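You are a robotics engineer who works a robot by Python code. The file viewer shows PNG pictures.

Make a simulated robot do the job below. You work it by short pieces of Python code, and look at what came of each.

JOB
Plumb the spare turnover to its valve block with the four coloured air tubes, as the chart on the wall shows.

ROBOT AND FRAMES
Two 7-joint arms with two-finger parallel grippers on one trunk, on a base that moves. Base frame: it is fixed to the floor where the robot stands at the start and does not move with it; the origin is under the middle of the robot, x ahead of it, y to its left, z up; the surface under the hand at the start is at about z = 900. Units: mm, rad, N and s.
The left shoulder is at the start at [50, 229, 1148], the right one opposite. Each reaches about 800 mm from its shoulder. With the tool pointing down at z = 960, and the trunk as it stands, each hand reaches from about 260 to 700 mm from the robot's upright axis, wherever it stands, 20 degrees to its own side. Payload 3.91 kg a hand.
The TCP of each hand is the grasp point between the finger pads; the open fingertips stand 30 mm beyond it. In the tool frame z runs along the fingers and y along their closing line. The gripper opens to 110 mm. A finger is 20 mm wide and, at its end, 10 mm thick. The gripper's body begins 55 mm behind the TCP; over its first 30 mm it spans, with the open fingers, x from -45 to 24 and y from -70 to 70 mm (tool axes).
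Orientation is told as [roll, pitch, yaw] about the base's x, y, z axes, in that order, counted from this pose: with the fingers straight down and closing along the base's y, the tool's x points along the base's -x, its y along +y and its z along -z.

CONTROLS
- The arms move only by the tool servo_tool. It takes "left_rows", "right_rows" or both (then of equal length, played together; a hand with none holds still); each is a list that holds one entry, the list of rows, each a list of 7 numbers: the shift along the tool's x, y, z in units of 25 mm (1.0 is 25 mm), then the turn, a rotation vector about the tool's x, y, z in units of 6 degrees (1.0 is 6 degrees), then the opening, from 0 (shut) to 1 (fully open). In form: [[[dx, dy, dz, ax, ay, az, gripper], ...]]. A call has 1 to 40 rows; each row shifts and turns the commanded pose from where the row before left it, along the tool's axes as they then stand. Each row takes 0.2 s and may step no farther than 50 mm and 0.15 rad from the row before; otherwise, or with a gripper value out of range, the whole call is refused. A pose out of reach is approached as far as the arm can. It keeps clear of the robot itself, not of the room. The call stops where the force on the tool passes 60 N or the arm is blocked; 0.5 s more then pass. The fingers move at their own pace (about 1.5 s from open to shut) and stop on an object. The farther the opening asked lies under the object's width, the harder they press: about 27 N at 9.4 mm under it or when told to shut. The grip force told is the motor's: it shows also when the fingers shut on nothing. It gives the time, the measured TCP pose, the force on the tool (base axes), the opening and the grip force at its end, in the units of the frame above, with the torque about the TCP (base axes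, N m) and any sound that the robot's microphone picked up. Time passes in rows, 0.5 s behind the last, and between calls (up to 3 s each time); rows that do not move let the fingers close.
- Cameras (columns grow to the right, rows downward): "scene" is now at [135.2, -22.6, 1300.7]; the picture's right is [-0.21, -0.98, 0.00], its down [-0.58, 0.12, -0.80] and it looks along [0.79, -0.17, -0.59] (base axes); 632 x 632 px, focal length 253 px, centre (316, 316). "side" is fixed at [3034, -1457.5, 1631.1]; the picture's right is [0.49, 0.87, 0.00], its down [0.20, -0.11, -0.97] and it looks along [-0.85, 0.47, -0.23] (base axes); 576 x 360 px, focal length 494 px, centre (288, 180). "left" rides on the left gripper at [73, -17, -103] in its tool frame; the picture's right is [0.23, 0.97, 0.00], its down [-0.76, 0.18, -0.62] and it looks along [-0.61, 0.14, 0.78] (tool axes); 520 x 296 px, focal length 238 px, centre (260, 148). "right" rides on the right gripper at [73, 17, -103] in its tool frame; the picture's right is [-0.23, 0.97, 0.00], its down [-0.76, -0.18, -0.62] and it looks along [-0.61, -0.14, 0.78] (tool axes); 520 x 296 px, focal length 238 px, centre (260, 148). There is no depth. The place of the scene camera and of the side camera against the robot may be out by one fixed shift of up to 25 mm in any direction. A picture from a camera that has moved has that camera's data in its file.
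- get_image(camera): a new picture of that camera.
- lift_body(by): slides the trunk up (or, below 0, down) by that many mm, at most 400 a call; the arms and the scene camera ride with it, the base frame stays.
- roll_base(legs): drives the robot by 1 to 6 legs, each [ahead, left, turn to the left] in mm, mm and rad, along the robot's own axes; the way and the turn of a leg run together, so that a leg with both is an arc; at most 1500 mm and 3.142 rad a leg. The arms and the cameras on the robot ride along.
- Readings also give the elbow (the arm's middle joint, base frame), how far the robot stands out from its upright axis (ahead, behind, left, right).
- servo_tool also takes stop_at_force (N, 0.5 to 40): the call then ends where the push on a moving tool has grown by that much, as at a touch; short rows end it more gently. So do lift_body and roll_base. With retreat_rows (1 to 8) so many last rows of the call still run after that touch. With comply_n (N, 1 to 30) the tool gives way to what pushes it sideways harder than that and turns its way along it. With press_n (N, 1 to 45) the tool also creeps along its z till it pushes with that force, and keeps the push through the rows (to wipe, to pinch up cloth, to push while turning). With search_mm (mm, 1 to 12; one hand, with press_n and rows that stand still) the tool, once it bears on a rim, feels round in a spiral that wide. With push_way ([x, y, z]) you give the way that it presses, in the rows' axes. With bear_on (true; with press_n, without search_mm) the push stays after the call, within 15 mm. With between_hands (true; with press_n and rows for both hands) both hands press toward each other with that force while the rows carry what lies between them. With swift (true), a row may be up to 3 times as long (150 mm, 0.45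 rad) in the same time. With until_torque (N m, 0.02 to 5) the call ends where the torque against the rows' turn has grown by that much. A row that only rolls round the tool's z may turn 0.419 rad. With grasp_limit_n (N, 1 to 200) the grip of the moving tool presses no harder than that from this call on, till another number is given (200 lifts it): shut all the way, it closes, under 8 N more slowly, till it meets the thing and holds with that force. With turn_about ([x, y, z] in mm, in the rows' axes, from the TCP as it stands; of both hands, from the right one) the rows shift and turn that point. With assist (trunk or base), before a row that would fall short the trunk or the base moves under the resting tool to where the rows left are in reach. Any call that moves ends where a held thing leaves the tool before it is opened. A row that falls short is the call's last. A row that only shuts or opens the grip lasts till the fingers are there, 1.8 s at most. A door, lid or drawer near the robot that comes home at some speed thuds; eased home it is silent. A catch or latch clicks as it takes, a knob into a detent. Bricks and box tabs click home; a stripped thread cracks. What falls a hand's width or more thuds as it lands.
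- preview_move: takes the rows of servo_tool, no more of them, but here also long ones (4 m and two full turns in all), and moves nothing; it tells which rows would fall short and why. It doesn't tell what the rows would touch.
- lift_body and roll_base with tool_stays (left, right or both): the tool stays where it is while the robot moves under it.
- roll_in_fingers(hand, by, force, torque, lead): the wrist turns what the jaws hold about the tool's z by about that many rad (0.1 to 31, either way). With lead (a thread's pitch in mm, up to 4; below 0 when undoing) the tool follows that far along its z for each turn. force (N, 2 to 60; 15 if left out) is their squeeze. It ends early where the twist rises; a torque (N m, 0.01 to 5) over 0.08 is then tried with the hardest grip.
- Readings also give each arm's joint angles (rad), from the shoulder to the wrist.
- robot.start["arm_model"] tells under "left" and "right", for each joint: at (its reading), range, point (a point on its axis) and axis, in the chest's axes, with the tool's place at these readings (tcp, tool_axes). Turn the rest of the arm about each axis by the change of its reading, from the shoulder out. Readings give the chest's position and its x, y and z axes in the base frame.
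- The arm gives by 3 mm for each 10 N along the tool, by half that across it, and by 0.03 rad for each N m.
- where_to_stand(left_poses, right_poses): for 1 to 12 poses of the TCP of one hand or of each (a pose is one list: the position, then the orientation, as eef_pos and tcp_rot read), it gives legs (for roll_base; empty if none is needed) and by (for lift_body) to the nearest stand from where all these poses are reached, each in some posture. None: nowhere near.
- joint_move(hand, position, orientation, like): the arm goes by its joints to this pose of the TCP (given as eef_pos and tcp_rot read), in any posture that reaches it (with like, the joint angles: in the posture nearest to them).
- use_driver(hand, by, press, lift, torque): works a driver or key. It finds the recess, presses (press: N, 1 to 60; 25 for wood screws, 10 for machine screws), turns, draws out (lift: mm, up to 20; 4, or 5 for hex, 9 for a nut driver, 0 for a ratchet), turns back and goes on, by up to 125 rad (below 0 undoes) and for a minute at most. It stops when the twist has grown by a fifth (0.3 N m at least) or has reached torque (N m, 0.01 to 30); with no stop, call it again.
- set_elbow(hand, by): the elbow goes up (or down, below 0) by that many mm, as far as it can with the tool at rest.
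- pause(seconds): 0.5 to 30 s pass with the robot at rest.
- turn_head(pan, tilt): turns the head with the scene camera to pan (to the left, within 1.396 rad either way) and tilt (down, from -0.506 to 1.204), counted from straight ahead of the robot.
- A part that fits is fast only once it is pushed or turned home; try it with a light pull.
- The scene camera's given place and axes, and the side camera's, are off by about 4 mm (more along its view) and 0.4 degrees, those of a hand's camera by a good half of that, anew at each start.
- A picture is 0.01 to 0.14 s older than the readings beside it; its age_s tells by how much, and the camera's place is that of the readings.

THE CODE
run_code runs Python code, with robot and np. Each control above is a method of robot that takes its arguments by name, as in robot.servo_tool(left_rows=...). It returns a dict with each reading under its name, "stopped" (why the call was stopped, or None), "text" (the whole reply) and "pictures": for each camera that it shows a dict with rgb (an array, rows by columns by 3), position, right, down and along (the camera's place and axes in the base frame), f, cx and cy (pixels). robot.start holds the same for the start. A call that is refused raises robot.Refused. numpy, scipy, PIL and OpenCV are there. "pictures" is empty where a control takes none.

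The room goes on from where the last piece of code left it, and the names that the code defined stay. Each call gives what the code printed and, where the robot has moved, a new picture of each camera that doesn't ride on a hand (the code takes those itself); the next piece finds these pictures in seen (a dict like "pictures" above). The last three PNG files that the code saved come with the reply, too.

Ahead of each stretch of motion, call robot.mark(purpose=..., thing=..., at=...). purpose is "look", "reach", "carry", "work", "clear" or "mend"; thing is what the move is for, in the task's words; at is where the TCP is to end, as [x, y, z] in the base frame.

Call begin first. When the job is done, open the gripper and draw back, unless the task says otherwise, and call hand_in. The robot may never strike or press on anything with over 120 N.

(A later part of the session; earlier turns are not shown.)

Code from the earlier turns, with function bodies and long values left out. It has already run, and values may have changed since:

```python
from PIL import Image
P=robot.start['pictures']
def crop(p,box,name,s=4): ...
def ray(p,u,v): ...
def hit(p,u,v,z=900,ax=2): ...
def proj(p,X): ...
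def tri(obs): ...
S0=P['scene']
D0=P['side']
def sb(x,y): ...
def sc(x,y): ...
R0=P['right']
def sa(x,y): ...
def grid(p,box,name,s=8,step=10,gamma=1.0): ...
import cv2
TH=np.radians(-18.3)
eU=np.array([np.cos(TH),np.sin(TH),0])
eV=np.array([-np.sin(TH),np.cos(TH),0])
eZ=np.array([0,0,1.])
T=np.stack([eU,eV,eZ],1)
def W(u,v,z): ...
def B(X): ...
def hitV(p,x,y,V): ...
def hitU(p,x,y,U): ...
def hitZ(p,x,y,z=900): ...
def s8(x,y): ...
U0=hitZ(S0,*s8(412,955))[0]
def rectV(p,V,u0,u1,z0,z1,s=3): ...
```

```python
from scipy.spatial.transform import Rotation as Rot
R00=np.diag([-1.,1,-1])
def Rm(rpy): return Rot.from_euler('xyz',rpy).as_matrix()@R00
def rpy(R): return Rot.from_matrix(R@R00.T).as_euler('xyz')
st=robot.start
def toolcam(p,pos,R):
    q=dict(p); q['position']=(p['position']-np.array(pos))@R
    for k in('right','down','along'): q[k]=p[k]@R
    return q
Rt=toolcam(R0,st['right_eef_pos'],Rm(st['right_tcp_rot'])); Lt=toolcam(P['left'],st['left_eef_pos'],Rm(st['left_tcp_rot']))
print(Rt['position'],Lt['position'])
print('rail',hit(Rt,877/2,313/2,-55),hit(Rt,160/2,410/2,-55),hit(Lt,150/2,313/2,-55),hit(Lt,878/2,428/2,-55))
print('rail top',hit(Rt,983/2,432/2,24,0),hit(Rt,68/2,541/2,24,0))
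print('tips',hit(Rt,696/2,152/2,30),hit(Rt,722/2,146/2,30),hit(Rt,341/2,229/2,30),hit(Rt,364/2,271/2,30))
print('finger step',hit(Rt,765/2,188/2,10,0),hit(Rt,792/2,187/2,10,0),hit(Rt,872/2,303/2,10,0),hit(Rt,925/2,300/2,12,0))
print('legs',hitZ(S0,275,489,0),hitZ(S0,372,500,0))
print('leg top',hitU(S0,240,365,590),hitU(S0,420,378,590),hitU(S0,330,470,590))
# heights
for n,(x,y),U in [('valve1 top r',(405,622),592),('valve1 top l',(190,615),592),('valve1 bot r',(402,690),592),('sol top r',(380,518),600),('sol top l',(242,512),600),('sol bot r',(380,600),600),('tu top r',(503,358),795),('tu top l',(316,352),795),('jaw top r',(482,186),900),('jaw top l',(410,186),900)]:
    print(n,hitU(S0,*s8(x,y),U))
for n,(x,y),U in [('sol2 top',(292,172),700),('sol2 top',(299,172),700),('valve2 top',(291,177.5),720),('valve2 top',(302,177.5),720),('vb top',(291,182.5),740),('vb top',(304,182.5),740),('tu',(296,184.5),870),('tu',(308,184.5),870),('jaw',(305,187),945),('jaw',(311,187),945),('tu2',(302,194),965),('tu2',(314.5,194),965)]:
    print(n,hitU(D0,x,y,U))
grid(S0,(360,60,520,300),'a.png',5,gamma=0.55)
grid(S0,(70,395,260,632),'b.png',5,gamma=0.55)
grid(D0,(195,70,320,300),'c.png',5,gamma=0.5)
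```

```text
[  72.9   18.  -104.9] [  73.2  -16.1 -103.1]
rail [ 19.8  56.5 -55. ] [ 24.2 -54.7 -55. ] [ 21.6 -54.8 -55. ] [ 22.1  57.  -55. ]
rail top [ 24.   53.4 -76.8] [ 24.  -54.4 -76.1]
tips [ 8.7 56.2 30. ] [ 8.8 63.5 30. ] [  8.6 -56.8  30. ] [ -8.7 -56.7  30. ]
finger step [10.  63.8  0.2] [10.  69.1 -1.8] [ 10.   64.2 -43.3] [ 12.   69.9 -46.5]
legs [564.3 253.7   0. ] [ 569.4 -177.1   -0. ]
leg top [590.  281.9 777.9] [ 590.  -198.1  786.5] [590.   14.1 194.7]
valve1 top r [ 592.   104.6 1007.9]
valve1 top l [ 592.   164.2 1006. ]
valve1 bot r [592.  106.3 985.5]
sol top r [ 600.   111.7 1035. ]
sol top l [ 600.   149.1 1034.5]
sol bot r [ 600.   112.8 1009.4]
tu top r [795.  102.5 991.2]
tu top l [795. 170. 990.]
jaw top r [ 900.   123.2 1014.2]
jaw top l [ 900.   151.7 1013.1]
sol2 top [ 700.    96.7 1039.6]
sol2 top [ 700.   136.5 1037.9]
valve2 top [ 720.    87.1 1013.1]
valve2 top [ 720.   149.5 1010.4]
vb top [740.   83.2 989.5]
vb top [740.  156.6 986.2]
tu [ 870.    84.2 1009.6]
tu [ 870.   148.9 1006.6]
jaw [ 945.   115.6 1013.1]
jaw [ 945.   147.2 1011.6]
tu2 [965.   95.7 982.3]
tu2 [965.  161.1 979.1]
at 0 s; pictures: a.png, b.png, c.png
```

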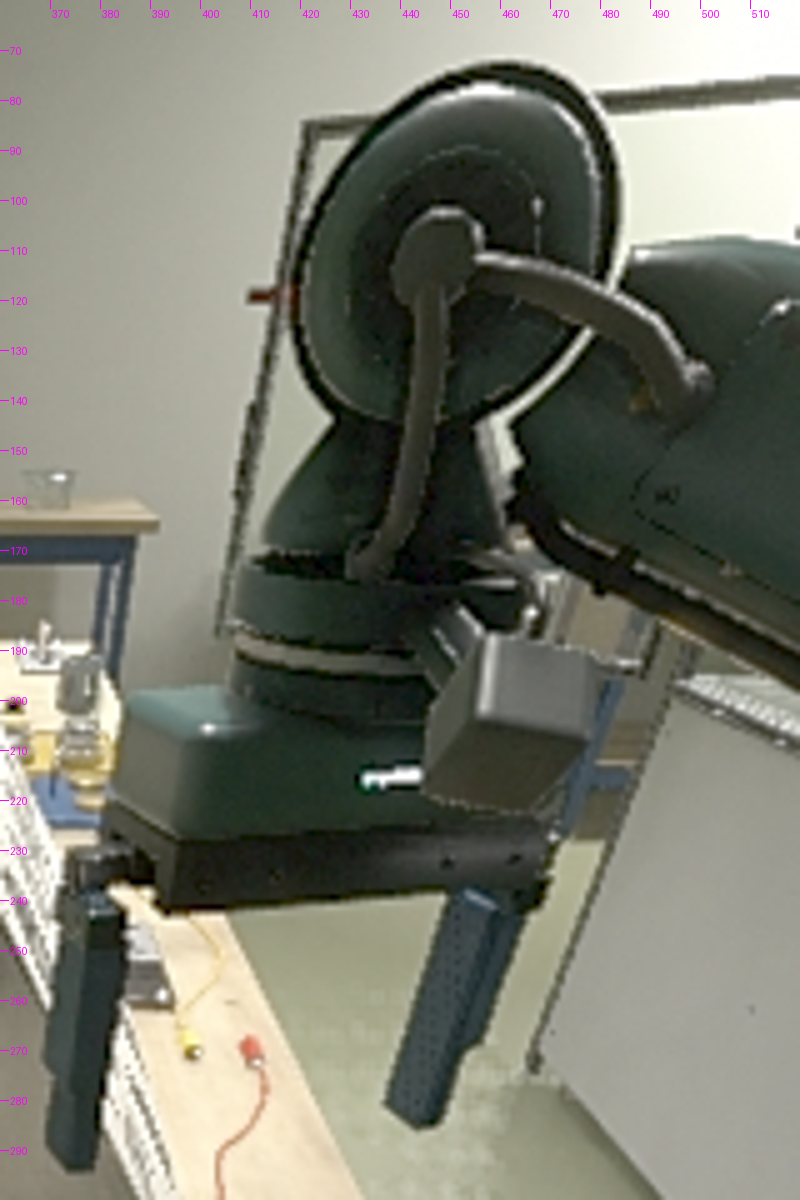

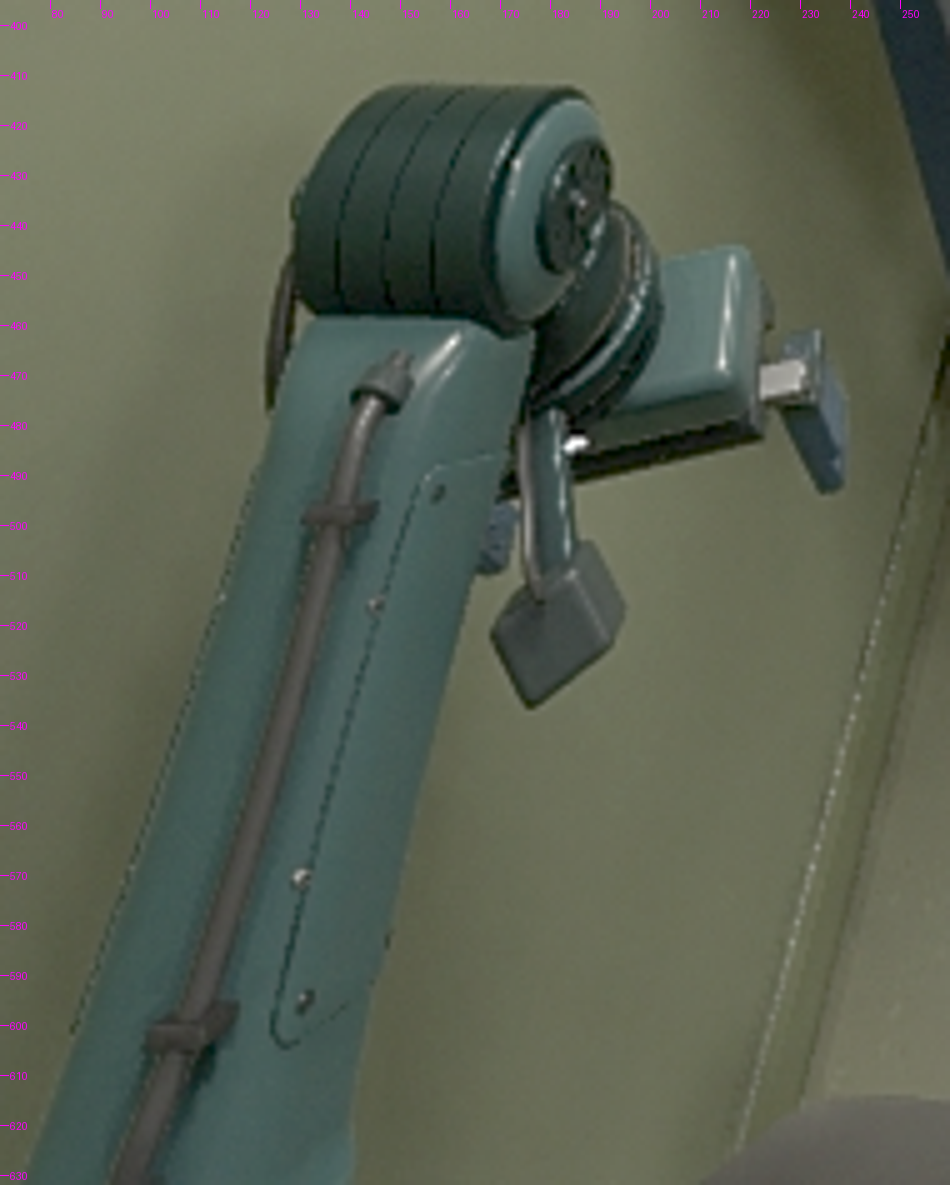

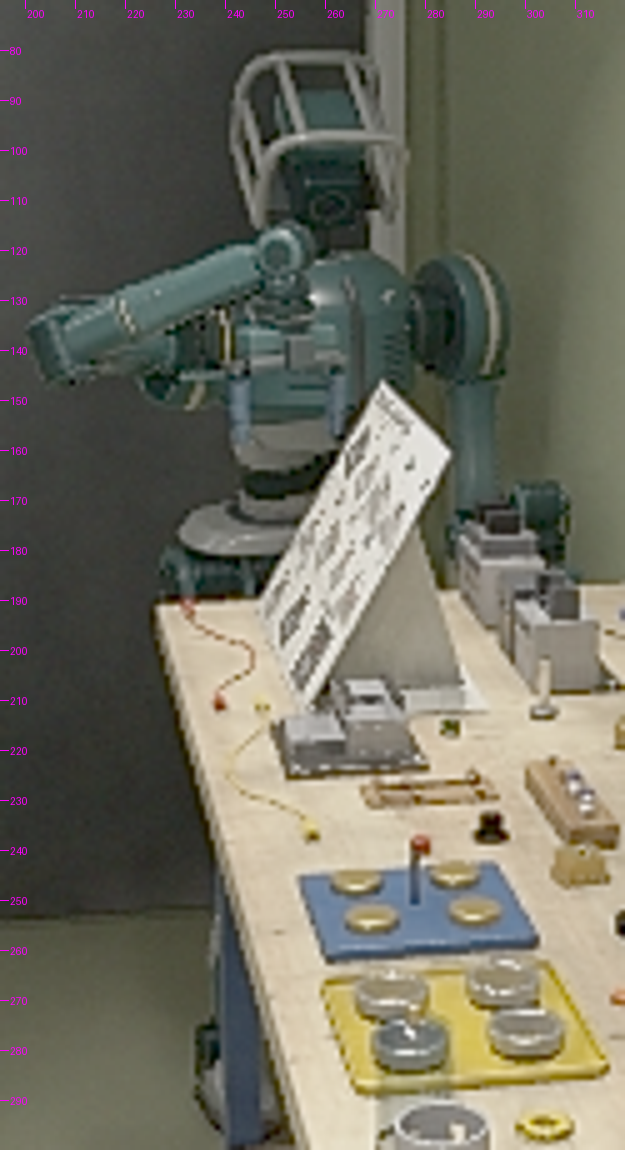

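```python
from scipy.optimize import least_squares
AM=st['arm_model']
def fk(side,q,chest=np.zeros(3),Rc=np.eye(3)):
    m=AM[side]; R=np.eye(3); t=np.zeros(3); pts=[];axs=[]
    for i in range(7):
        a=np.array(m['axis'][i]);a=a/np.linalg.norm(a);p=np.array(m['point'][i])
        pts.append(R@p+t);axs.append(R@a)
        th=q[i]-m['at'][i];K=np.array([[0,-a[2],a[1]],[a[2],0,-a[0]],[-a[1],a[0],0]])
        Ri=np.eye(3)+np.sin(th)*K+(1-np.cos(th))*K@K
        t=R@(p-Ri@p)+t;R=R@Ri
    tcp=R@np.array(m['tcp'])+t; Rt_=R@np.array(m['tool_axes']).T
    return Rc@tcp+chest,Rc@Rt_,np.array(pts)@Rc.T+chest,np.array(axs)@Rc.T
def Rz(a): return Rot.from_euler('z',a).as_matrix()
# room model in bench axes
from scipy.spatial import ConvexHull
def box(u0,u1,v0,v1,z0,z1): return np.array([[u,v,z] for u in(u0,u1) for v in(v0,v1) for z in(z0,z1)],float)
def prism(u0,u1,vz): return np.array([[u,v,z] for u in(u0,u1) for v,z in vz],float)
ENV={}
def setenv(n,pts):
    eq=ConvexHull(pts).equations; ENV[n]=(np.unique(np.round(eq,5),axis=0),pts)
setenv('table',box(526,3000,-250,329,860,900));setenv('wall',box(-2000,3000,329,400,0,2500))
setenv('chart',box(545,970,324,330,1060,1335))
setenv('vb',box(580,745,104,172,900,983));setenv('valves',box(590,735,105,166,980,1009));setenv('sol',box(598,727,112,151,1000,1036))
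setenv('tu',box(792,880,103,172,900,995));setenv('tu2',box(880,985,103,172,900,982));setenv('jaws',box(890,965,120,153,980,1016))
setenv('sign',prism(580,1015,[(-146,900),(-139,900),(9,1166),(3,1170)]))
setenv('g1',prism(680,686,[(-143,900),(40,900),(-20,1115)]));setenv('g2',prism(915,942,[(-143,900),(40,900),(-20,1115)]))
setenv('pin',box(1005,1065,80,115,900,950))
def sdist(X,eq): return (X@eq[:,:3].T+eq[:,3]).max(1)
def boxpts(x0,x1,y0,y1,z0,z1,st_=6):
    g=[np.linspace(a,b,max(2,int((b-a)/st_)+2)) for a,b in((x0,x1),(y0,y1),(z0,z1))]
    G=np.stack(np.meshgrid(*g,indexing='ij'),-1); m=np.ones(G.shape[:3],bool); m[1:-1,1:-1,1:-1]=False
    return G[m]
def cylpts(r,z0,z1):
    a=np.linspace(0,2*np.pi,32,endpoint=False)
    return np.array([[r*np.cos(t),r*np.sin(t),z] for t in a for z in np.linspace(z0,z1,max(2,int((z1-z0)/7)))])
def handpts(side,w):
    c=Lt if side=='left' else Rt
    cam=boxpts(-15,15,-15,15,-26,3)@np.stack([c['right'],c['down'],c['along']])+np.array([73,-17 if side=='left' else 17,-103])
    h=w/2
    f=np.vstack([boxpts(-10,10,h,h+10,0,30,5),boxpts(-10,10,h,h+15,-55,0)]); f=np.vstack([f,f*[1,-1,1]])
    return dict(fing=f,body=boxpts(-45,24,-56,56,-105,-55),cam=cam,flange=cylpts(42,-150,-105))
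def armpts(side,pts,axs):
    a=axs[5];b=np.cross(a,[0.1,0.2,1]);b/=np.linalg.norm(b);c=np.cross(a,b)
    wr=cylpts(40,-42,42)@np.stack([b,c,a])+pts[5]
    def seg(p,q,r):
        a=(q-p);L=np.linalg.norm(a);a=a/L;b=np.cross(a,[0.1,0.2,1]);b/=np.linalg.norm(b);c=np.cross(a,b)
        return cylpts(r,0,L)@np.stack([b,c,a])+p
    d=-axs[4] if (pts[5]-pts[4])@axs[4]<0 else axs[4]
    return dict(wrist=wr,fore=seg(pts[5]-d*290,pts[5]-d*30,42),elbow=np.vstack([seg(pts[3]-axs[3]*48,pts[3]+axs[3]*48,50)]),upper=seg(pts[1],pts[3],48))
def clear(parts,skip=()):
    out=[]
    for n,X in parts.items():
        Xb=X@T
        for e,(eq,_) in ENV.items():
            if (n,e) in skip: continue
            out.append((round(float(sdist(Xb,eq).min()),1),n,e))
    return sorted(out)
def handclear(side,pos,R,w,skip=()):
    return clear({n:X@R.T+pos for n,X in handpts(side,w).items()},skip)
def Rb(yaw,tx=0,ty=0):
    # yaw: heading of tool x in bench axes (deg); then turns about the tool's own x and y
    return T@Rz(np.radians(yaw+180))@R00@Rot.from_euler('XY',[tx,ty],degrees=True).as_matrix()
def ik(side,pos,R,chest,Rc,q0,fix=None):
    rg=np.array(AM[side]['range'])
    def f(q):
        p,Rq,pts,_=fk(side,q,chest,Rc)
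        r=np.r_[(p-pos)/100,Rot.from_matrix(Rq@R.T).as_rotvec(),0.003*(q-q0)]
        if fix is not None: r=np.r_[r,0.3*(q[fix[0]]-fix[1])]
        return r
    s=least_squares(f,np.clip(q0,rg[:,0]+.021,rg[:,1]-.021),bounds=(rg[:,0]+.02,rg[:,1]-.02),max_nfev=40)
    return s.x,np.linalg.norm(s.fun[:6])
print(handclear('left',W(682,86,958),Rb(90),15)[:6])
print(handclear('left',W(682,66,958),Rb(90),15)[:6])
print(handclear('left',W(690,280,931),Rb(180,12),30)[:4],handclear('left',W(690,280,931),Rb(180,-12),30)[:4])
np.set_printoptions(precision=2)
for base in [(235,-120,-25),(235,-150,-10)]:
    chest=W(base[0],base[1],1283);Rc=Rz(TH+np.radians(base[2]))
    print('BASE',base)
    for nm,pos,R in [('p1',W(610,80,958),Rb(90)),('p4',W(720,80,958),Rb(90)),('t4',W(930,80,958),Rb(90)),('blk',W(670,228,931),Rb(180)),('B',W(850,250,931),Rb(0))]:
        for j3 in (-0.3,-0.8,-1.3):
            q,e=ik('left',pos,R,chest,Rc,np.array([0.8,0.4,j3,1.5,0,-1.5,-1. if nm!='blk' else 0]),(2,j3))
            p,Rq,pts,axs=fk('left',q,chest,Rc)
            print(nm,round(e,3),q,B(pts[3]).round(),clear(armpts('left',pts,axs))[:2])
grid(R0,(140,45,190,110),'a.png',14)
```

```text
[(2.0, 'body', 'sol'), (4.0, 'body', 'valves'), (8.0, 'fing', 'vb'), (9.0, 'fing', 'valves'), (14.2, 'cam', 'sol'), (16.0, 'fing', 'sol')]
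[(12.1, 'body', 'g1'), (13.3, 'cam', 'sol'), (15.0, 'body', 'valves'), (22.0, 'body', 'sol'), (22.9, 'fing', 'g1'), (27.0, 'flange', 'sol')]
[(-27.6, 'body', 'wall'), (-23.3, 'flange', 'wall'), (-3.5, 'fing', 'table'), (-2.9, 'flange', 'chart')] [(-3.5, 'fing', 'table'), (5.7, 'body', 'wall'), (14.7, 'body', 'chart'), (18.3, 'fing', 'wall')]
BASE (235, -120, -25)
p1 0.0 [-0.28  1.56 -0.3   2.36  1.13 -1.18 -0.26] [ 523.  340. 1270.] [(-35.4, 'elbow', 'wall'), (-34.1, 'upper', 'wall')]
p1 0.0 [ 0.22  1.57 -0.8   2.36  1.13 -1.18 -0.25] [ 523.  340. 1271.] [(-35.4, 'elbow', 'wall'), (-33.9, 'upper', 'wall')]
p1 0.0 [ 0.72  1.57 -1.3   2.36  1.13 -1.17 -0.25] [ 524.  340. 1272.] [(-35.5, 'elbow', 'wall'), (-33.8, 'upper', 'wall')]
p4 0.0 [ 0.1   1.17 -0.3   1.98  1.13 -1.57 -0.64] [ 525.  309. 1158.] [(-35.2, 'elbow', 'wall'), (-9.9, 'upper', 'wall')]
p4 0.0 [ 0.47  1.35 -0.8   1.98  1.26 -1.36 -0.56] [ 548.  317. 1217.] [(-34.4, 'elbow', 'wall'), (-16.4, 'upper', 'wall')]
p4 0.0 [ 0.91  1.4  -1.3   1.98  1.31 -1.26 -0.53] [ 559.  315. 1243.] [(-35.2, 'elbow', 'wall'), (-14.9, 'upper', 'wall')]
t4 0.0 [ 0.85  0.63 -0.3   0.88  0.64 -1.69 -1.33] [ 636.  141. 1128.] [(17.1, 'wrist', 'sign'), (23.7, 'elbow', 'sol')]
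t4 0.0 [ 0.98  0.79 -0.8   0.88  1.06 -1.54 -1.2 ] [ 645.  173. 1166.] [(16.1, 'wrist', 'sign'), (40.0, 'fore', 'sign')]
t4 0.0 [ 1.18  0.87 -1.3   0.88  1.4  -1.39 -1.14] [ 654.  184. 1206.] [(15.8, 'wrist', 'sign'), (38.4, 'fore', 'sign')]
blk 0.021 [-0.68  2.22 -0.56  1.96  2.04 -0.24  0.51] [ 598.  244. 1411.] [(16.8, 'elbow', 'wall'), (30.7, 'elbow', 'chart')]
blk 0.0 [-0.1   1.89 -0.8   1.97  1.56 -0.63  0.71] [ 523.  328. 1364.] [(-35.5, 'fore', 'wall'), (-35.3, 'elbow', 'wall')]
blk 0.0 [ 0.56  1.78 -1.3   1.97  1.45 -0.83  0.69] [ 489.  353. 1325.] [(-35.5, 'fore', 'wall'), (-35.3, 'upper', 'wall')]
B 0.0 [ 0.35  1.12 -0.3   1.16  1.15 -1.48 -2.95] [ 554.  289. 1157.] [(-24.1, 'elbow', 'wall'), (-17.0, 'fore', 'wall')]
B 0.0 [ 0.6   1.27 -0.8   1.16  1.41 -1.31 -2.9 ] [ 565.  300. 1202.] [(-29.3, 'fore', 'wall'), (-25.6, 'elbow', 'wall')]
B 0.0 [ 0.94  1.32 -1.3   1.16  1.57 -1.2  -2.89] [ 575.  300. 1231.] [(-29.3, 'fore', 'wall'), (-25.6, 'elbow', 'wall')]
BASE (235, -150, -10)
p1 0.0 [ 0.1   0.86 -0.3   2.18  0.89 -1.85 -0.73] [ 403.  287. 1079.] [(-26.5, 'elbow', 'wall'), (8.2, 'upper', 'wall')]
p1 0.0 [ 0.45  1.16 -0.8   2.18  1.09 -1.54 -0.53] [ 443.  329. 1167.] [(-35.4, 'elbow', 'wall'), (-26.0, 'upper', 'wall')]
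p1 0.0 [ 0.88  1.25 -1.3   2.18  1.17 -1.38 -0.45] [ 465.  335. 1214.] [(-33.8, 'elbow', 'wall'), (-30.1, 'upper', 'wall')]
p4 0.0 [ 0.4   0.62 -0.3   1.76  0.74 -1.93 -1.01] [ 470.  219. 1055.] [(10.3, 'fore', 'sol'), (14.3, 'wrist', 'sign')]
p4 0.0 [ 0.66  0.93 -0.8   1.76  1.09 -1.64 -0.78] [ 496.  280. 1137.] [(-15.3, 'elbow', 'wall'), (2.2, 'elbow', 'chart')]
p4 0.0 [ 1.03  1.05 -1.3   1.76  1.27 -1.42 -0.69] [ 517.  296. 1199.] [(-20.1, 'elbow', 'wall'), (-2.5, 'fore', 'chart')]
t4 0.046 [ 1.28  0.21 -0.3   0.13  0.35 -1.37 -1.57] [ 627.   73. 1214.] [(20.8, 'elbow', 'sign'), (22.3, 'fore', 'sign')]
t4 0.046 [ 1.3   0.24 -0.8   0.13  0.84 -1.35 -1.54] [ 627.   73. 1215.] [(21.7, 'elbow', 'sign'), (22.5, 'wrist', 'sign')]
t4 0.046 [ 1.33  0.25 -1.3   0.13  1.33 -1.32 -1.53] [ 627.   73. 1215.] [(12.2, 'elbow', 'sign'), (22.0, 'wrist', 'sign')]
blk 0.0 [ 0.05  1.22 -0.3   1.78  1.18 -1.42  0.48] [ 399.  348. 1173.] [(-35.4, 'fore', 'wall'), (-35.3, 'upper', 'wall')]
blk 0.0 [ 0.41  1.38 -0.8   1.78  1.31 -1.24  0.54] [ 418.  357. 1222.] [(-35.4, 'elbow', 'wall'), (-35.4, 'fore', 'wall')]
blk 0.0 [ 0.85  1.42 -1.3   1.78  1.37 -1.16  0.56] [ 428.  357. 1244.] [(-35.4, 'elbow', 'wall'), (-35.4, 'fore', 'wall')]
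B 0.127 [ 0.81  0.78 -0.57  0.93  0.87 -1.5  -2.98] [ 535.  242. 1137.] [(13.2, 'elbow', 'chart'), (18.2, 'elbow', 'wall')]
B 0.081 [ 0.94  0.84 -0.89  0.88  1.11 -1.42 -2.98] [ 543.  253. 1165.] [(6.2, 'elbow', 'chart'), (11.2, 'elbow', 'wall')]
B 0.053 [ 1.13  0.89 -1.32  0.85  1.39 -1.3  -2.98] [ 553.  258. 1198.] [(5.3, 'fore', 'chart'), (10.3, 'fore', 'wall')]
at 0 s; pictures: a.png
```

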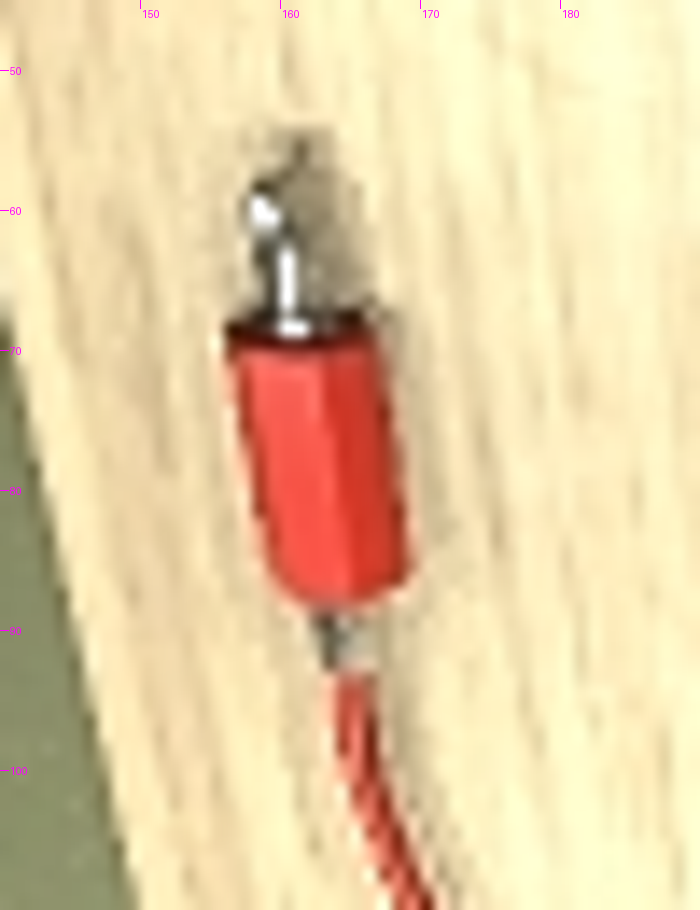

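```python
cur=dict(st)
LOG=[]
def upd(r,quiet=False):
    global cur
    for k,v in r.items():
        if k!='pictures': cur[k]=v
    LOG.append({k:v for k,v in r.items() if k not in('pictures','text')})
    if not quiet: stat(r)
    return r
def pose(side='left',r=None):
    r=r or cur; return np.array(r[side+'_eef_pos'],float),Rm(r[side+'_tcp_rot'])
def chestpose(): return np.array(cur['chest position'],float),np.array(cur['chest axes'],float).T
def bang(R):
    Rr=T.T@R; x=Rr[:,0]; yaw=np.degrees(np.arctan2(x[1],x[0]))%360
    e=Rot.from_matrix(Rb(yaw).T@R).as_euler('XYZ',degrees=True)
    return np.array([yaw,e[0],e[1]])
def armclear(side='left'):
    c,Rc=chestpose();p,Rq,pts,axs=fk(side,cur[side+'_joint angles'],c,Rc)
    return clear(armpts(side,pts,axs))[:3],np.linalg.norm(p-pose(side)[0])
def stat(r=None,side='left'):
    r=r or cur;p,R=pose(side);c,Rc=chestpose()
    print('t',cur['clock'],'stop',r.get('stopped'),'| tcp',B(p).round(1),'ang',bang(R).round(1),'F',B(cur[side+'_wrist_force']).round(1),'w',cur[side+'_grip_width'],'gf',cur[side+'_finger_force'])
    print('   q',np.array(cur[side+'_joint angles']),'elb',B(cur[side+'_elbow']).round(),'chest',B(c).round(),'hd',round(np.degrees(np.arctan2(Rc[1,0],Rc[0,0])-TH),1))
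def leg_to(U,V,hd):
    c,Rc=chestpose();h=np.arctan2(Rc[1,0],Rc[0,0]);dh=np.radians(hd)+TH-h
    d=Rz(-h)@(W(U,V,0)-c*[1,1,0])
    # a leg with a turn is an arc: undo its chord
    k=1 if abs(dh)<1e-6 else (dh/2)/np.sin(dh/2)
    d=Rz(-dh/2)@d*k
    return [float(d[0]),float(d[1]),float(dh)]
robot.mark(purpose='reach',thing='blue air tube',at=list(map(float,W(690,280,931))))
r=upd(robot.lift_body(by=135))
lg=leg_to(40,-130,0);print(lg)
r=upd(robot.roll_base(legs=[lg]));print(r['text'])
```

```text
t 2.2 stop None | tcp [310.8 256.2 896.7] ang [198.2  -0.1   0.2] F [ 0.4  0.  -0.1] w 110.0 gf 0.1
   q [ 0.11 -0.04 -0.24  1.89 -0.01 -2.01  0.24] elb [ 31. 235. 975.] chest [  -1.    1. 1281.] hd 18.3
[19.720481744422212, -135.96227629400042, -0.3193952531149623]
t 4.4 stop None | tcp [416.7  13.6 897.2] ang [180.    0.   -0.1] F [-0.1 -0.1  0.8] w 110.0 gf 0.0
   q [ 0.12 -0.04 -0.24  1.89 -0.01 -2.01  0.24] elb [145.  80. 976.] chest [  40. -132. 1282.] hd -0.0
clock: 4.4
left_eef_pos: [399.9, -117.9, 897.2]
left_tcp_rot: [0.0, -0.001, -0.32]
left_wrist_force: [-0.1, -0.1, 0.8]
left_torque: [0.0, 0.04, 0.01]
left_grip_width: 110.0
left_finger_force: 0.0
left_joint angles: [0.115, -0.037, -0.243, 1.894, -0.009, -2.012, 0.243]
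left_elbow: [163.1, 30.7, 976.0]
right_eef_pos: [359.3, -519.4, 1253.1]
right_tcp_rot: [0.001, 0.0, -0.321]
right_wrist_force: [0.5, -0.6, -1.8]
right_torque: [-0.01, -0.03, -0.02]
right_grip_width: 110.0
right_finger_force: 0.1
right_joint angles: [1.728, 0.829, -1.269, 1.642, -1.422, 1.976, -2.279]
right_elbow: [112.2, -644.6, 1323.6]
trunk travel left (down, up): [-502.0, 1.0]
robot x, y, heading: [-4.1, -137.7, -0.315]
stands out: [512.0, 295.0, 295.0, 514.0]
chest position: [-3.1, -137.6, 1281.7]
chest axes: [[0.9492, -0.3146, -0.0001], [0.3146, 0.9492, 0.0003], [0.0, -0.0003, 1.0]]
head pan, tilt: [-0.209, 0.635]
at 4 s; pictures: scene, side
```

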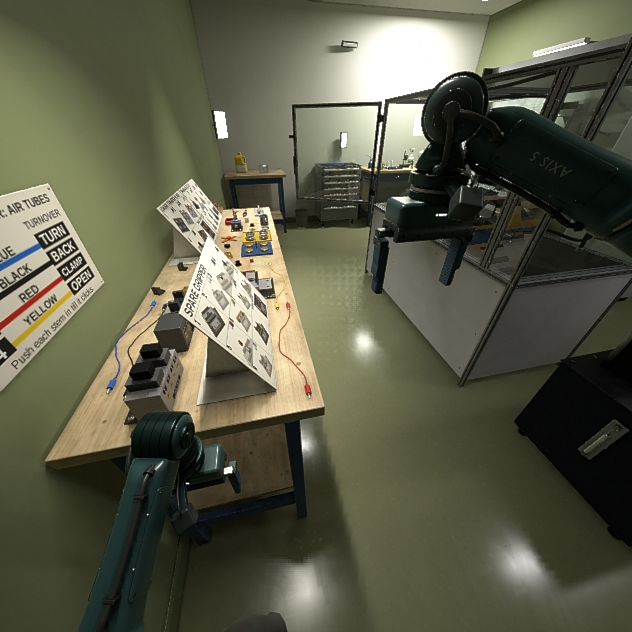

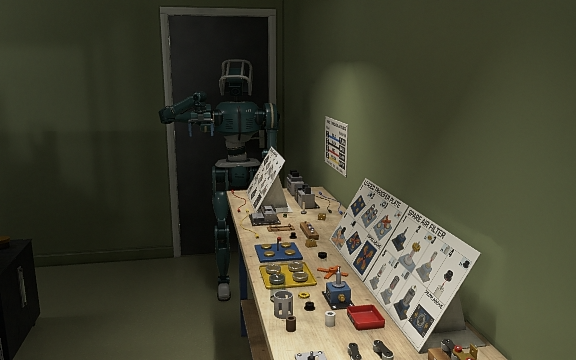

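```python
S1=seen['scene']
grid(S1,(100,280,230,440),'a.png',7,gamma=0.8)
Image.fromarray(rectV(S1,104,560,1000,880,1060,2.5)).save('b.png')
Image.fromarray(rectV(S1,325,520,1000,1040,1350,2)).save('c.png')
def rows_for(wps,side='left',start=None,vmax=32,wmax=0.11,ease=True,smooth=25):
    """wps: list of (pos,R,grip). Smooth flowing path through them -> servo rows."""
    p0,R0_=start[:2] if start else pose(side)
    g0=start[2] if start else GRIP[side]
    Ps=[np.array(p0,float)]+[np.array(w[0],float) for w in wps];Rs=[R0_]+[w[1] for w in wps];Gs=[g0]+[w[2] for w in wps]
    # dense samples in 'row time'
    DP=[Ps[0]];DR=[Rs[0]];DG=[Gs[0]];dt=0.05
    for i in range(len(wps)):
        rv=Rot.from_matrix(Rs[i].T@Rs[i+1]).as_rotvec()
        vm=wps[i][3] if len(wps[i])>3 else vmax
        L=max(np.linalg.norm(Ps[i+1]-Ps[i])/vm,np.linalg.norm(rv)/wmax,1e-3);n=max(1,int(np.ceil(L/dt)))
        for k in range(1,n+1):
            DP.append(Ps[i]+(Ps[i+1]-Ps[i])*k/n);DR.append(Rs[i]@Rot.from_rotvec(rv*k/n).as_matrix());DG.append(Gs[i]+(Gs[i+1]-Gs[i])*k/n)
    DP=np.array(DP);DR=np.array(DR);DG=np.array(DG)
    if smooth:
        m=smooth
        def sm(A):
            A=np.concatenate([np.repeat(A[:1],m,0),A,np.repeat(A[-1:],m,0)])
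            c=np.cumsum(np.concatenate([np.zeros_like(A[:1]),A]),0);return (c[m+1:]-c[:-m-1])/(m+1)
        DP=sm(DP);DR=sm(DR);DG=sm(DG)
    N=max(1,int(np.ceil((len(DP)-1)*dt)));idx=np.round(np.linspace(0,len(DP)-1,N+1)).astype(int)
    rows=[];path=[];p,R=Ps[0],Rs[0]
    for j in idx[1:]:
        Rn=Rot.from_matrix(DR[j]).as_matrix() if False else (lambda U_,S_,V_:U_@V_)(*np.linalg.svd(DR[j]))
        d=R.T@(DP[j]-p);rv=Rot.from_matrix(R.T@Rn).as_rotvec()
        rows.append([*map(float,d/25),*map(float,np.degrees(rv)/6),float(np.clip(DG[j],0,1))]);p,R=DP[j],Rn;path.append((p,R,DG[j]))
    return rows,path
GRIP={'left':1.0,'right':1.0}
def pathclear(path,side='left',skip=(),w=None):
    best={}
    for i,(p,R,g) in enumerate(path):
        for d,n,e in handclear(side,p,R,w if w is not None else max(g*110,15),skip)[:4]:
            if (n,e) not in best or d<best[(n,e)][0]: best[(n,e)]=(d,i)
    return sorted([(v[0],k,v[1]) for k,v in best.items()])[:5]
def go(wps,side='left',quiet=False,vmax=32,wmax=0.11,smooth=25,**kw):
    rows,path=rows_for(wps,side,vmax=vmax,wmax=wmax,smooth=smooth)
    r=None
    for i in range(0,len(rows),40):
        r=robot.servo_tool(**{side+'_rows':[rows[i:i+40]]},**kw);upd(r,True)
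        if r['stopped']: break
    GRIP[side]=wps[-1][2]
    if not quiet: stat(r,side)
    return r
def camof(side,p,R):
    c=Lt if side=='left' else Rt
    return dict(position=p+R@c['position'],right=R@c['right'],down=R@c['down'],along=R@c['along'],f=237.5,cx=260.,cy=148.)
def visL(q): return (q[:,1]>3)&(q[:,1]<157+(q[:,0]-75)*0.156)&(q[:,0]>3)&(q[:,0]<517)
ports=np.array([W(u,104,936) for u in(605,642,682,720)]);tports=np.array([W(u,104,945) for u in(810,850,900,950)])
for pos,R in [(W(545,30,1030),Rb(215,0,-10)),(W(560,60,1010),Rb(220,0,-15)),(W(560,60,1010),Rb(220,0,15)),(W(550,50,1030),Rb(220,0,20))]:
    c=camof('left',pos,R);q=proj(c,ports);print(B(c['position']).round(),q.round().tolist(),visL(q),proj(c,tports).round().tolist(),handclear('left',pos,R,35)[:2])
```

```text
[ 481.  -35. 1119.] [[267.0, 137.0], [243.0, 151.0], [221.0, 164.0], [203.0, 175.0]] [ True  True  True  True] [[165.0, 201.0], [152.0, 209.0], [137.0, 217.0], [124.0, 225.0]] [(-3.4, 'body', 'sign'), (10.9, 'flange', 'sign')]
[ 496.  -15. 1091.] [[254.0, 118.0], [225.0, 132.0], [199.0, 145.0], [178.0, 156.0]] [ True  True  True  True] [[135.0, 182.0], [121.0, 189.0], [105.0, 196.0], [91.0, 203.0]] [(12.9, 'flange', 'sign'), (14.1, 'body', 'sign')]
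[ 537.   19. 1129.] [[244.0, 171.0], [214.0, 192.0], [184.0, 214.0], [156.0, 233.0]] [ True False False False] [[94.0, 281.0], [70.0, 298.0], [43.0, 317.0], [17.0, 335.0]] [(15.5, 'body', 'sol'), (23.6, 'cam', 'sign')]
[ 535.   16. 1152.] [[241.0, 184.0], [213.0, 204.0], [185.0, 226.0], [158.0, 245.0]] [False False False False] [[96.0, 295.0], [71.0, 313.0], [41.0, 335.0], [13.0, 355.0]] [(20.0, 'body', 'sign'), (23.4, 'cam', 'sign')]
at 4 s; pictures: a.png, b.png, c.png
```

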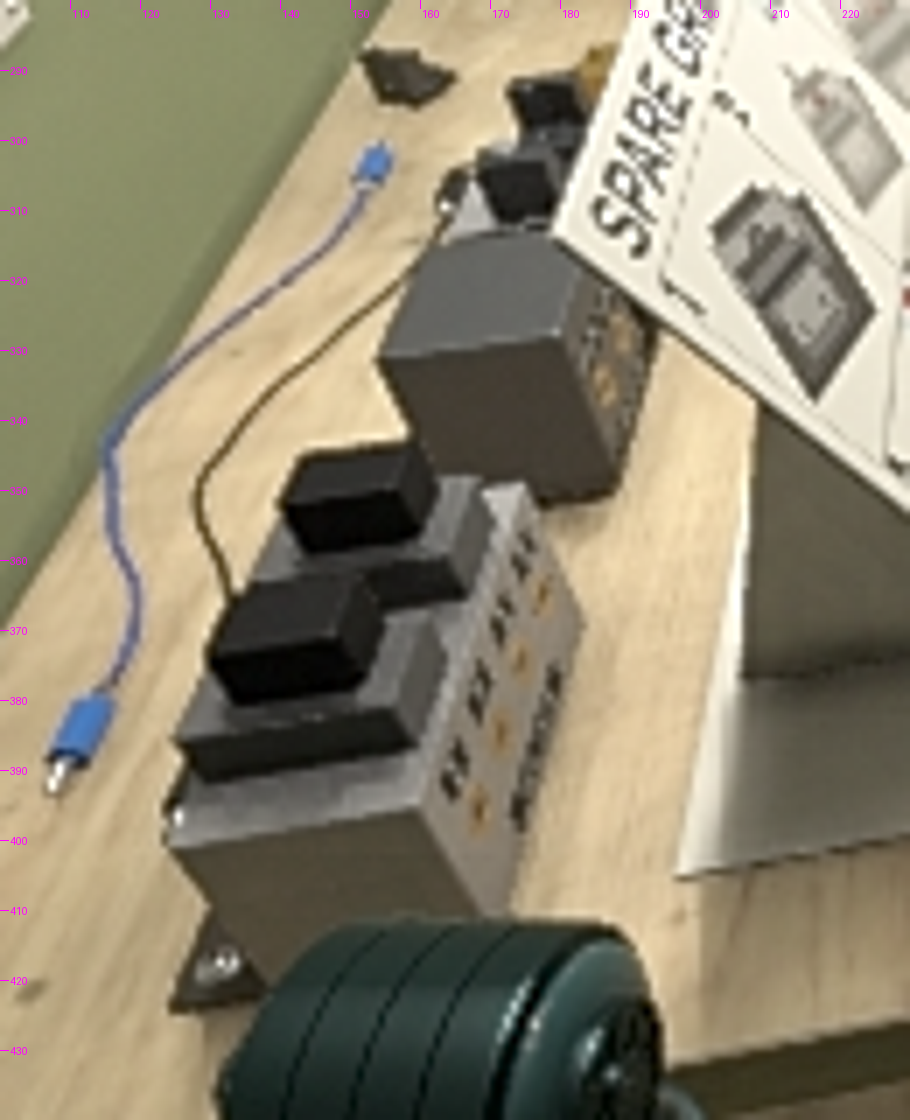

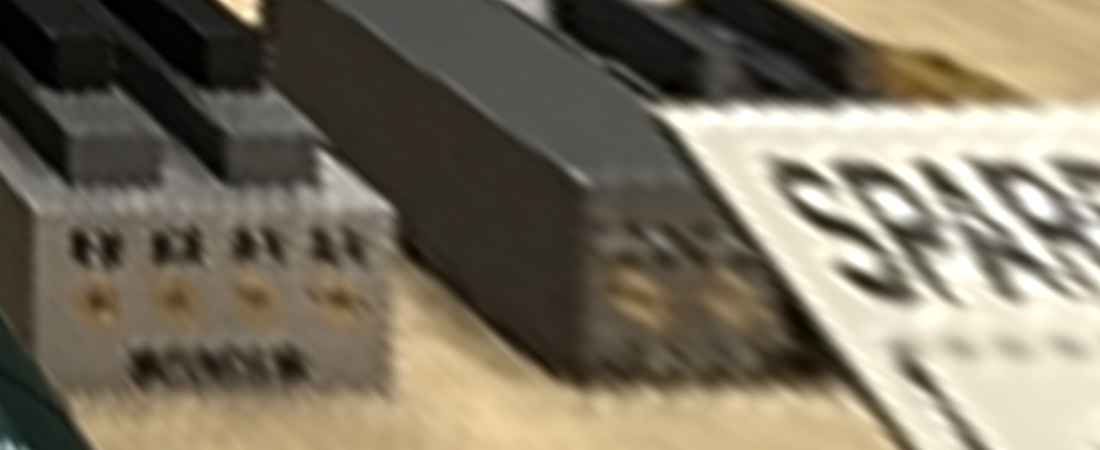

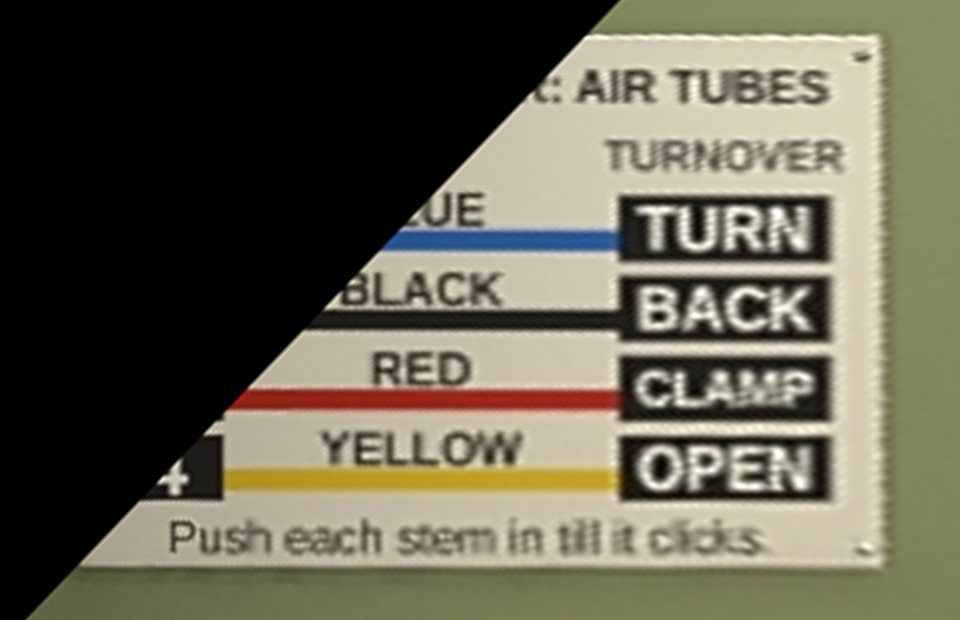

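```python
setenv('vb',box(574,718,104,172,900,983));ENV.pop('valves');ENV.pop('sol')
setenv('valve1',box(584,628,105,166,980,1009));setenv('valve2',box(648,695,105,166,980,1009))
setenv('sol1',box(590,622,112,151,1000,1036));setenv('sol2',box(654,690,112,151,1000,1036))
wps=[(W(450,35,1005),Rb(195,0,-6),0.6),(W(552,62,1010),Rb(220,0,-15),0.3)]
rows,path=rows_for(wps);print(len(rows),pathclear(path))
pv=robot.preview_move(left_rows=[rows]);print(pv['text'] if 'text' in pv else pv)
```

```text
10 [(17.8, ('body', 'sign'), 9), (18.0, ('flange', 'sign'), 9), (19.3, ('fing', 'vb'), 9), (29.3, ('fing', 'valve1'), 9), (36.4, ('body', 'sol1'), 8)]
every row is in reach
at 4 s; pictures: scene, side
```

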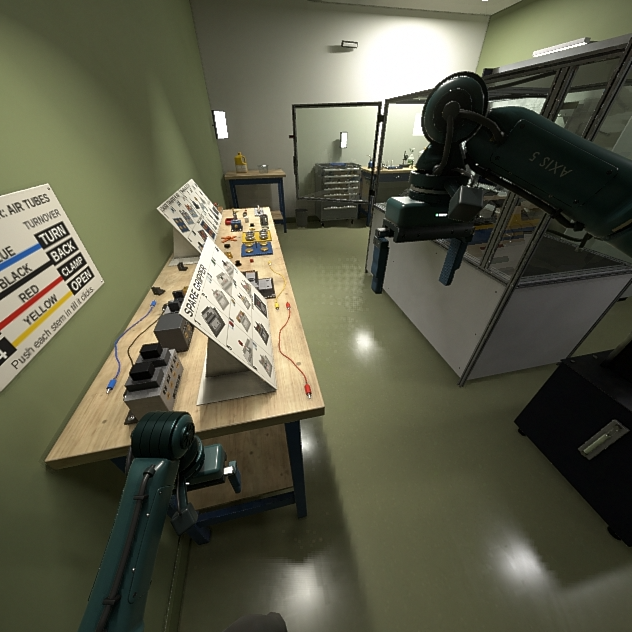

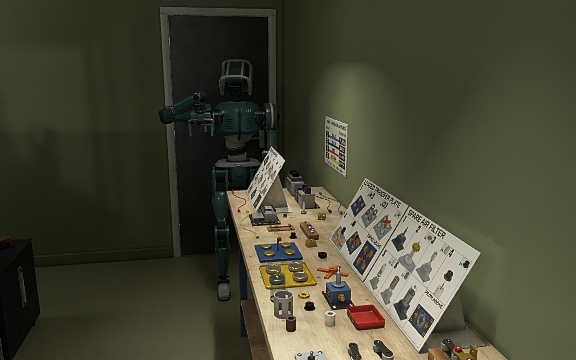

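```python
robot.mark(purpose='look',thing='valve block ports',at=list(map(float,W(552,62,1010))))
upd(robot.turn_head(pan=0.35,tilt=0.8),True)
r=go(wps)
print(r['pictures'].keys(),armclear())
SH={}
def snap(name,cam='left'):
    r=robot.get_image(camera=cam);p=r['pictures'][cam]
    upd(r,True)
    p=dict(p)
    if cam in('left','right'): p['tcp'],p['R']=pose(cam);p['w']=cur[cam+'_grip_width']
    SH[name]=p;return p
L1=snap('L1')
grid(L1,(0,0,520,296),'a.png',2,step=20)
Image.fromarray(rectV(L1,104,560,1000,880,1060,3)).save('b.png')
```

```text
t 8.4 stop None | tcp [ 552.3   62.1 1008.9] ang [219.8  -0.2 -15.1] F [ 0.3 -0.1 -0.2] w 33.4 gf 0.0
   q [ 0.85  0.5  -0.84  1.67  0.68 -1.88  1.44] elb [ 307.  234. 1106.] chest [  41. -132. 1282.] hd -0.0
dict_keys([]) ([(21.1, 'wrist', 'sign'), (28.0, 'elbow', 'wall'), (53.5, 'upper', 'wall')], np.float64(0.6440573955071117))
at 8 s; pictures: scene, side, a.png, b.png
```

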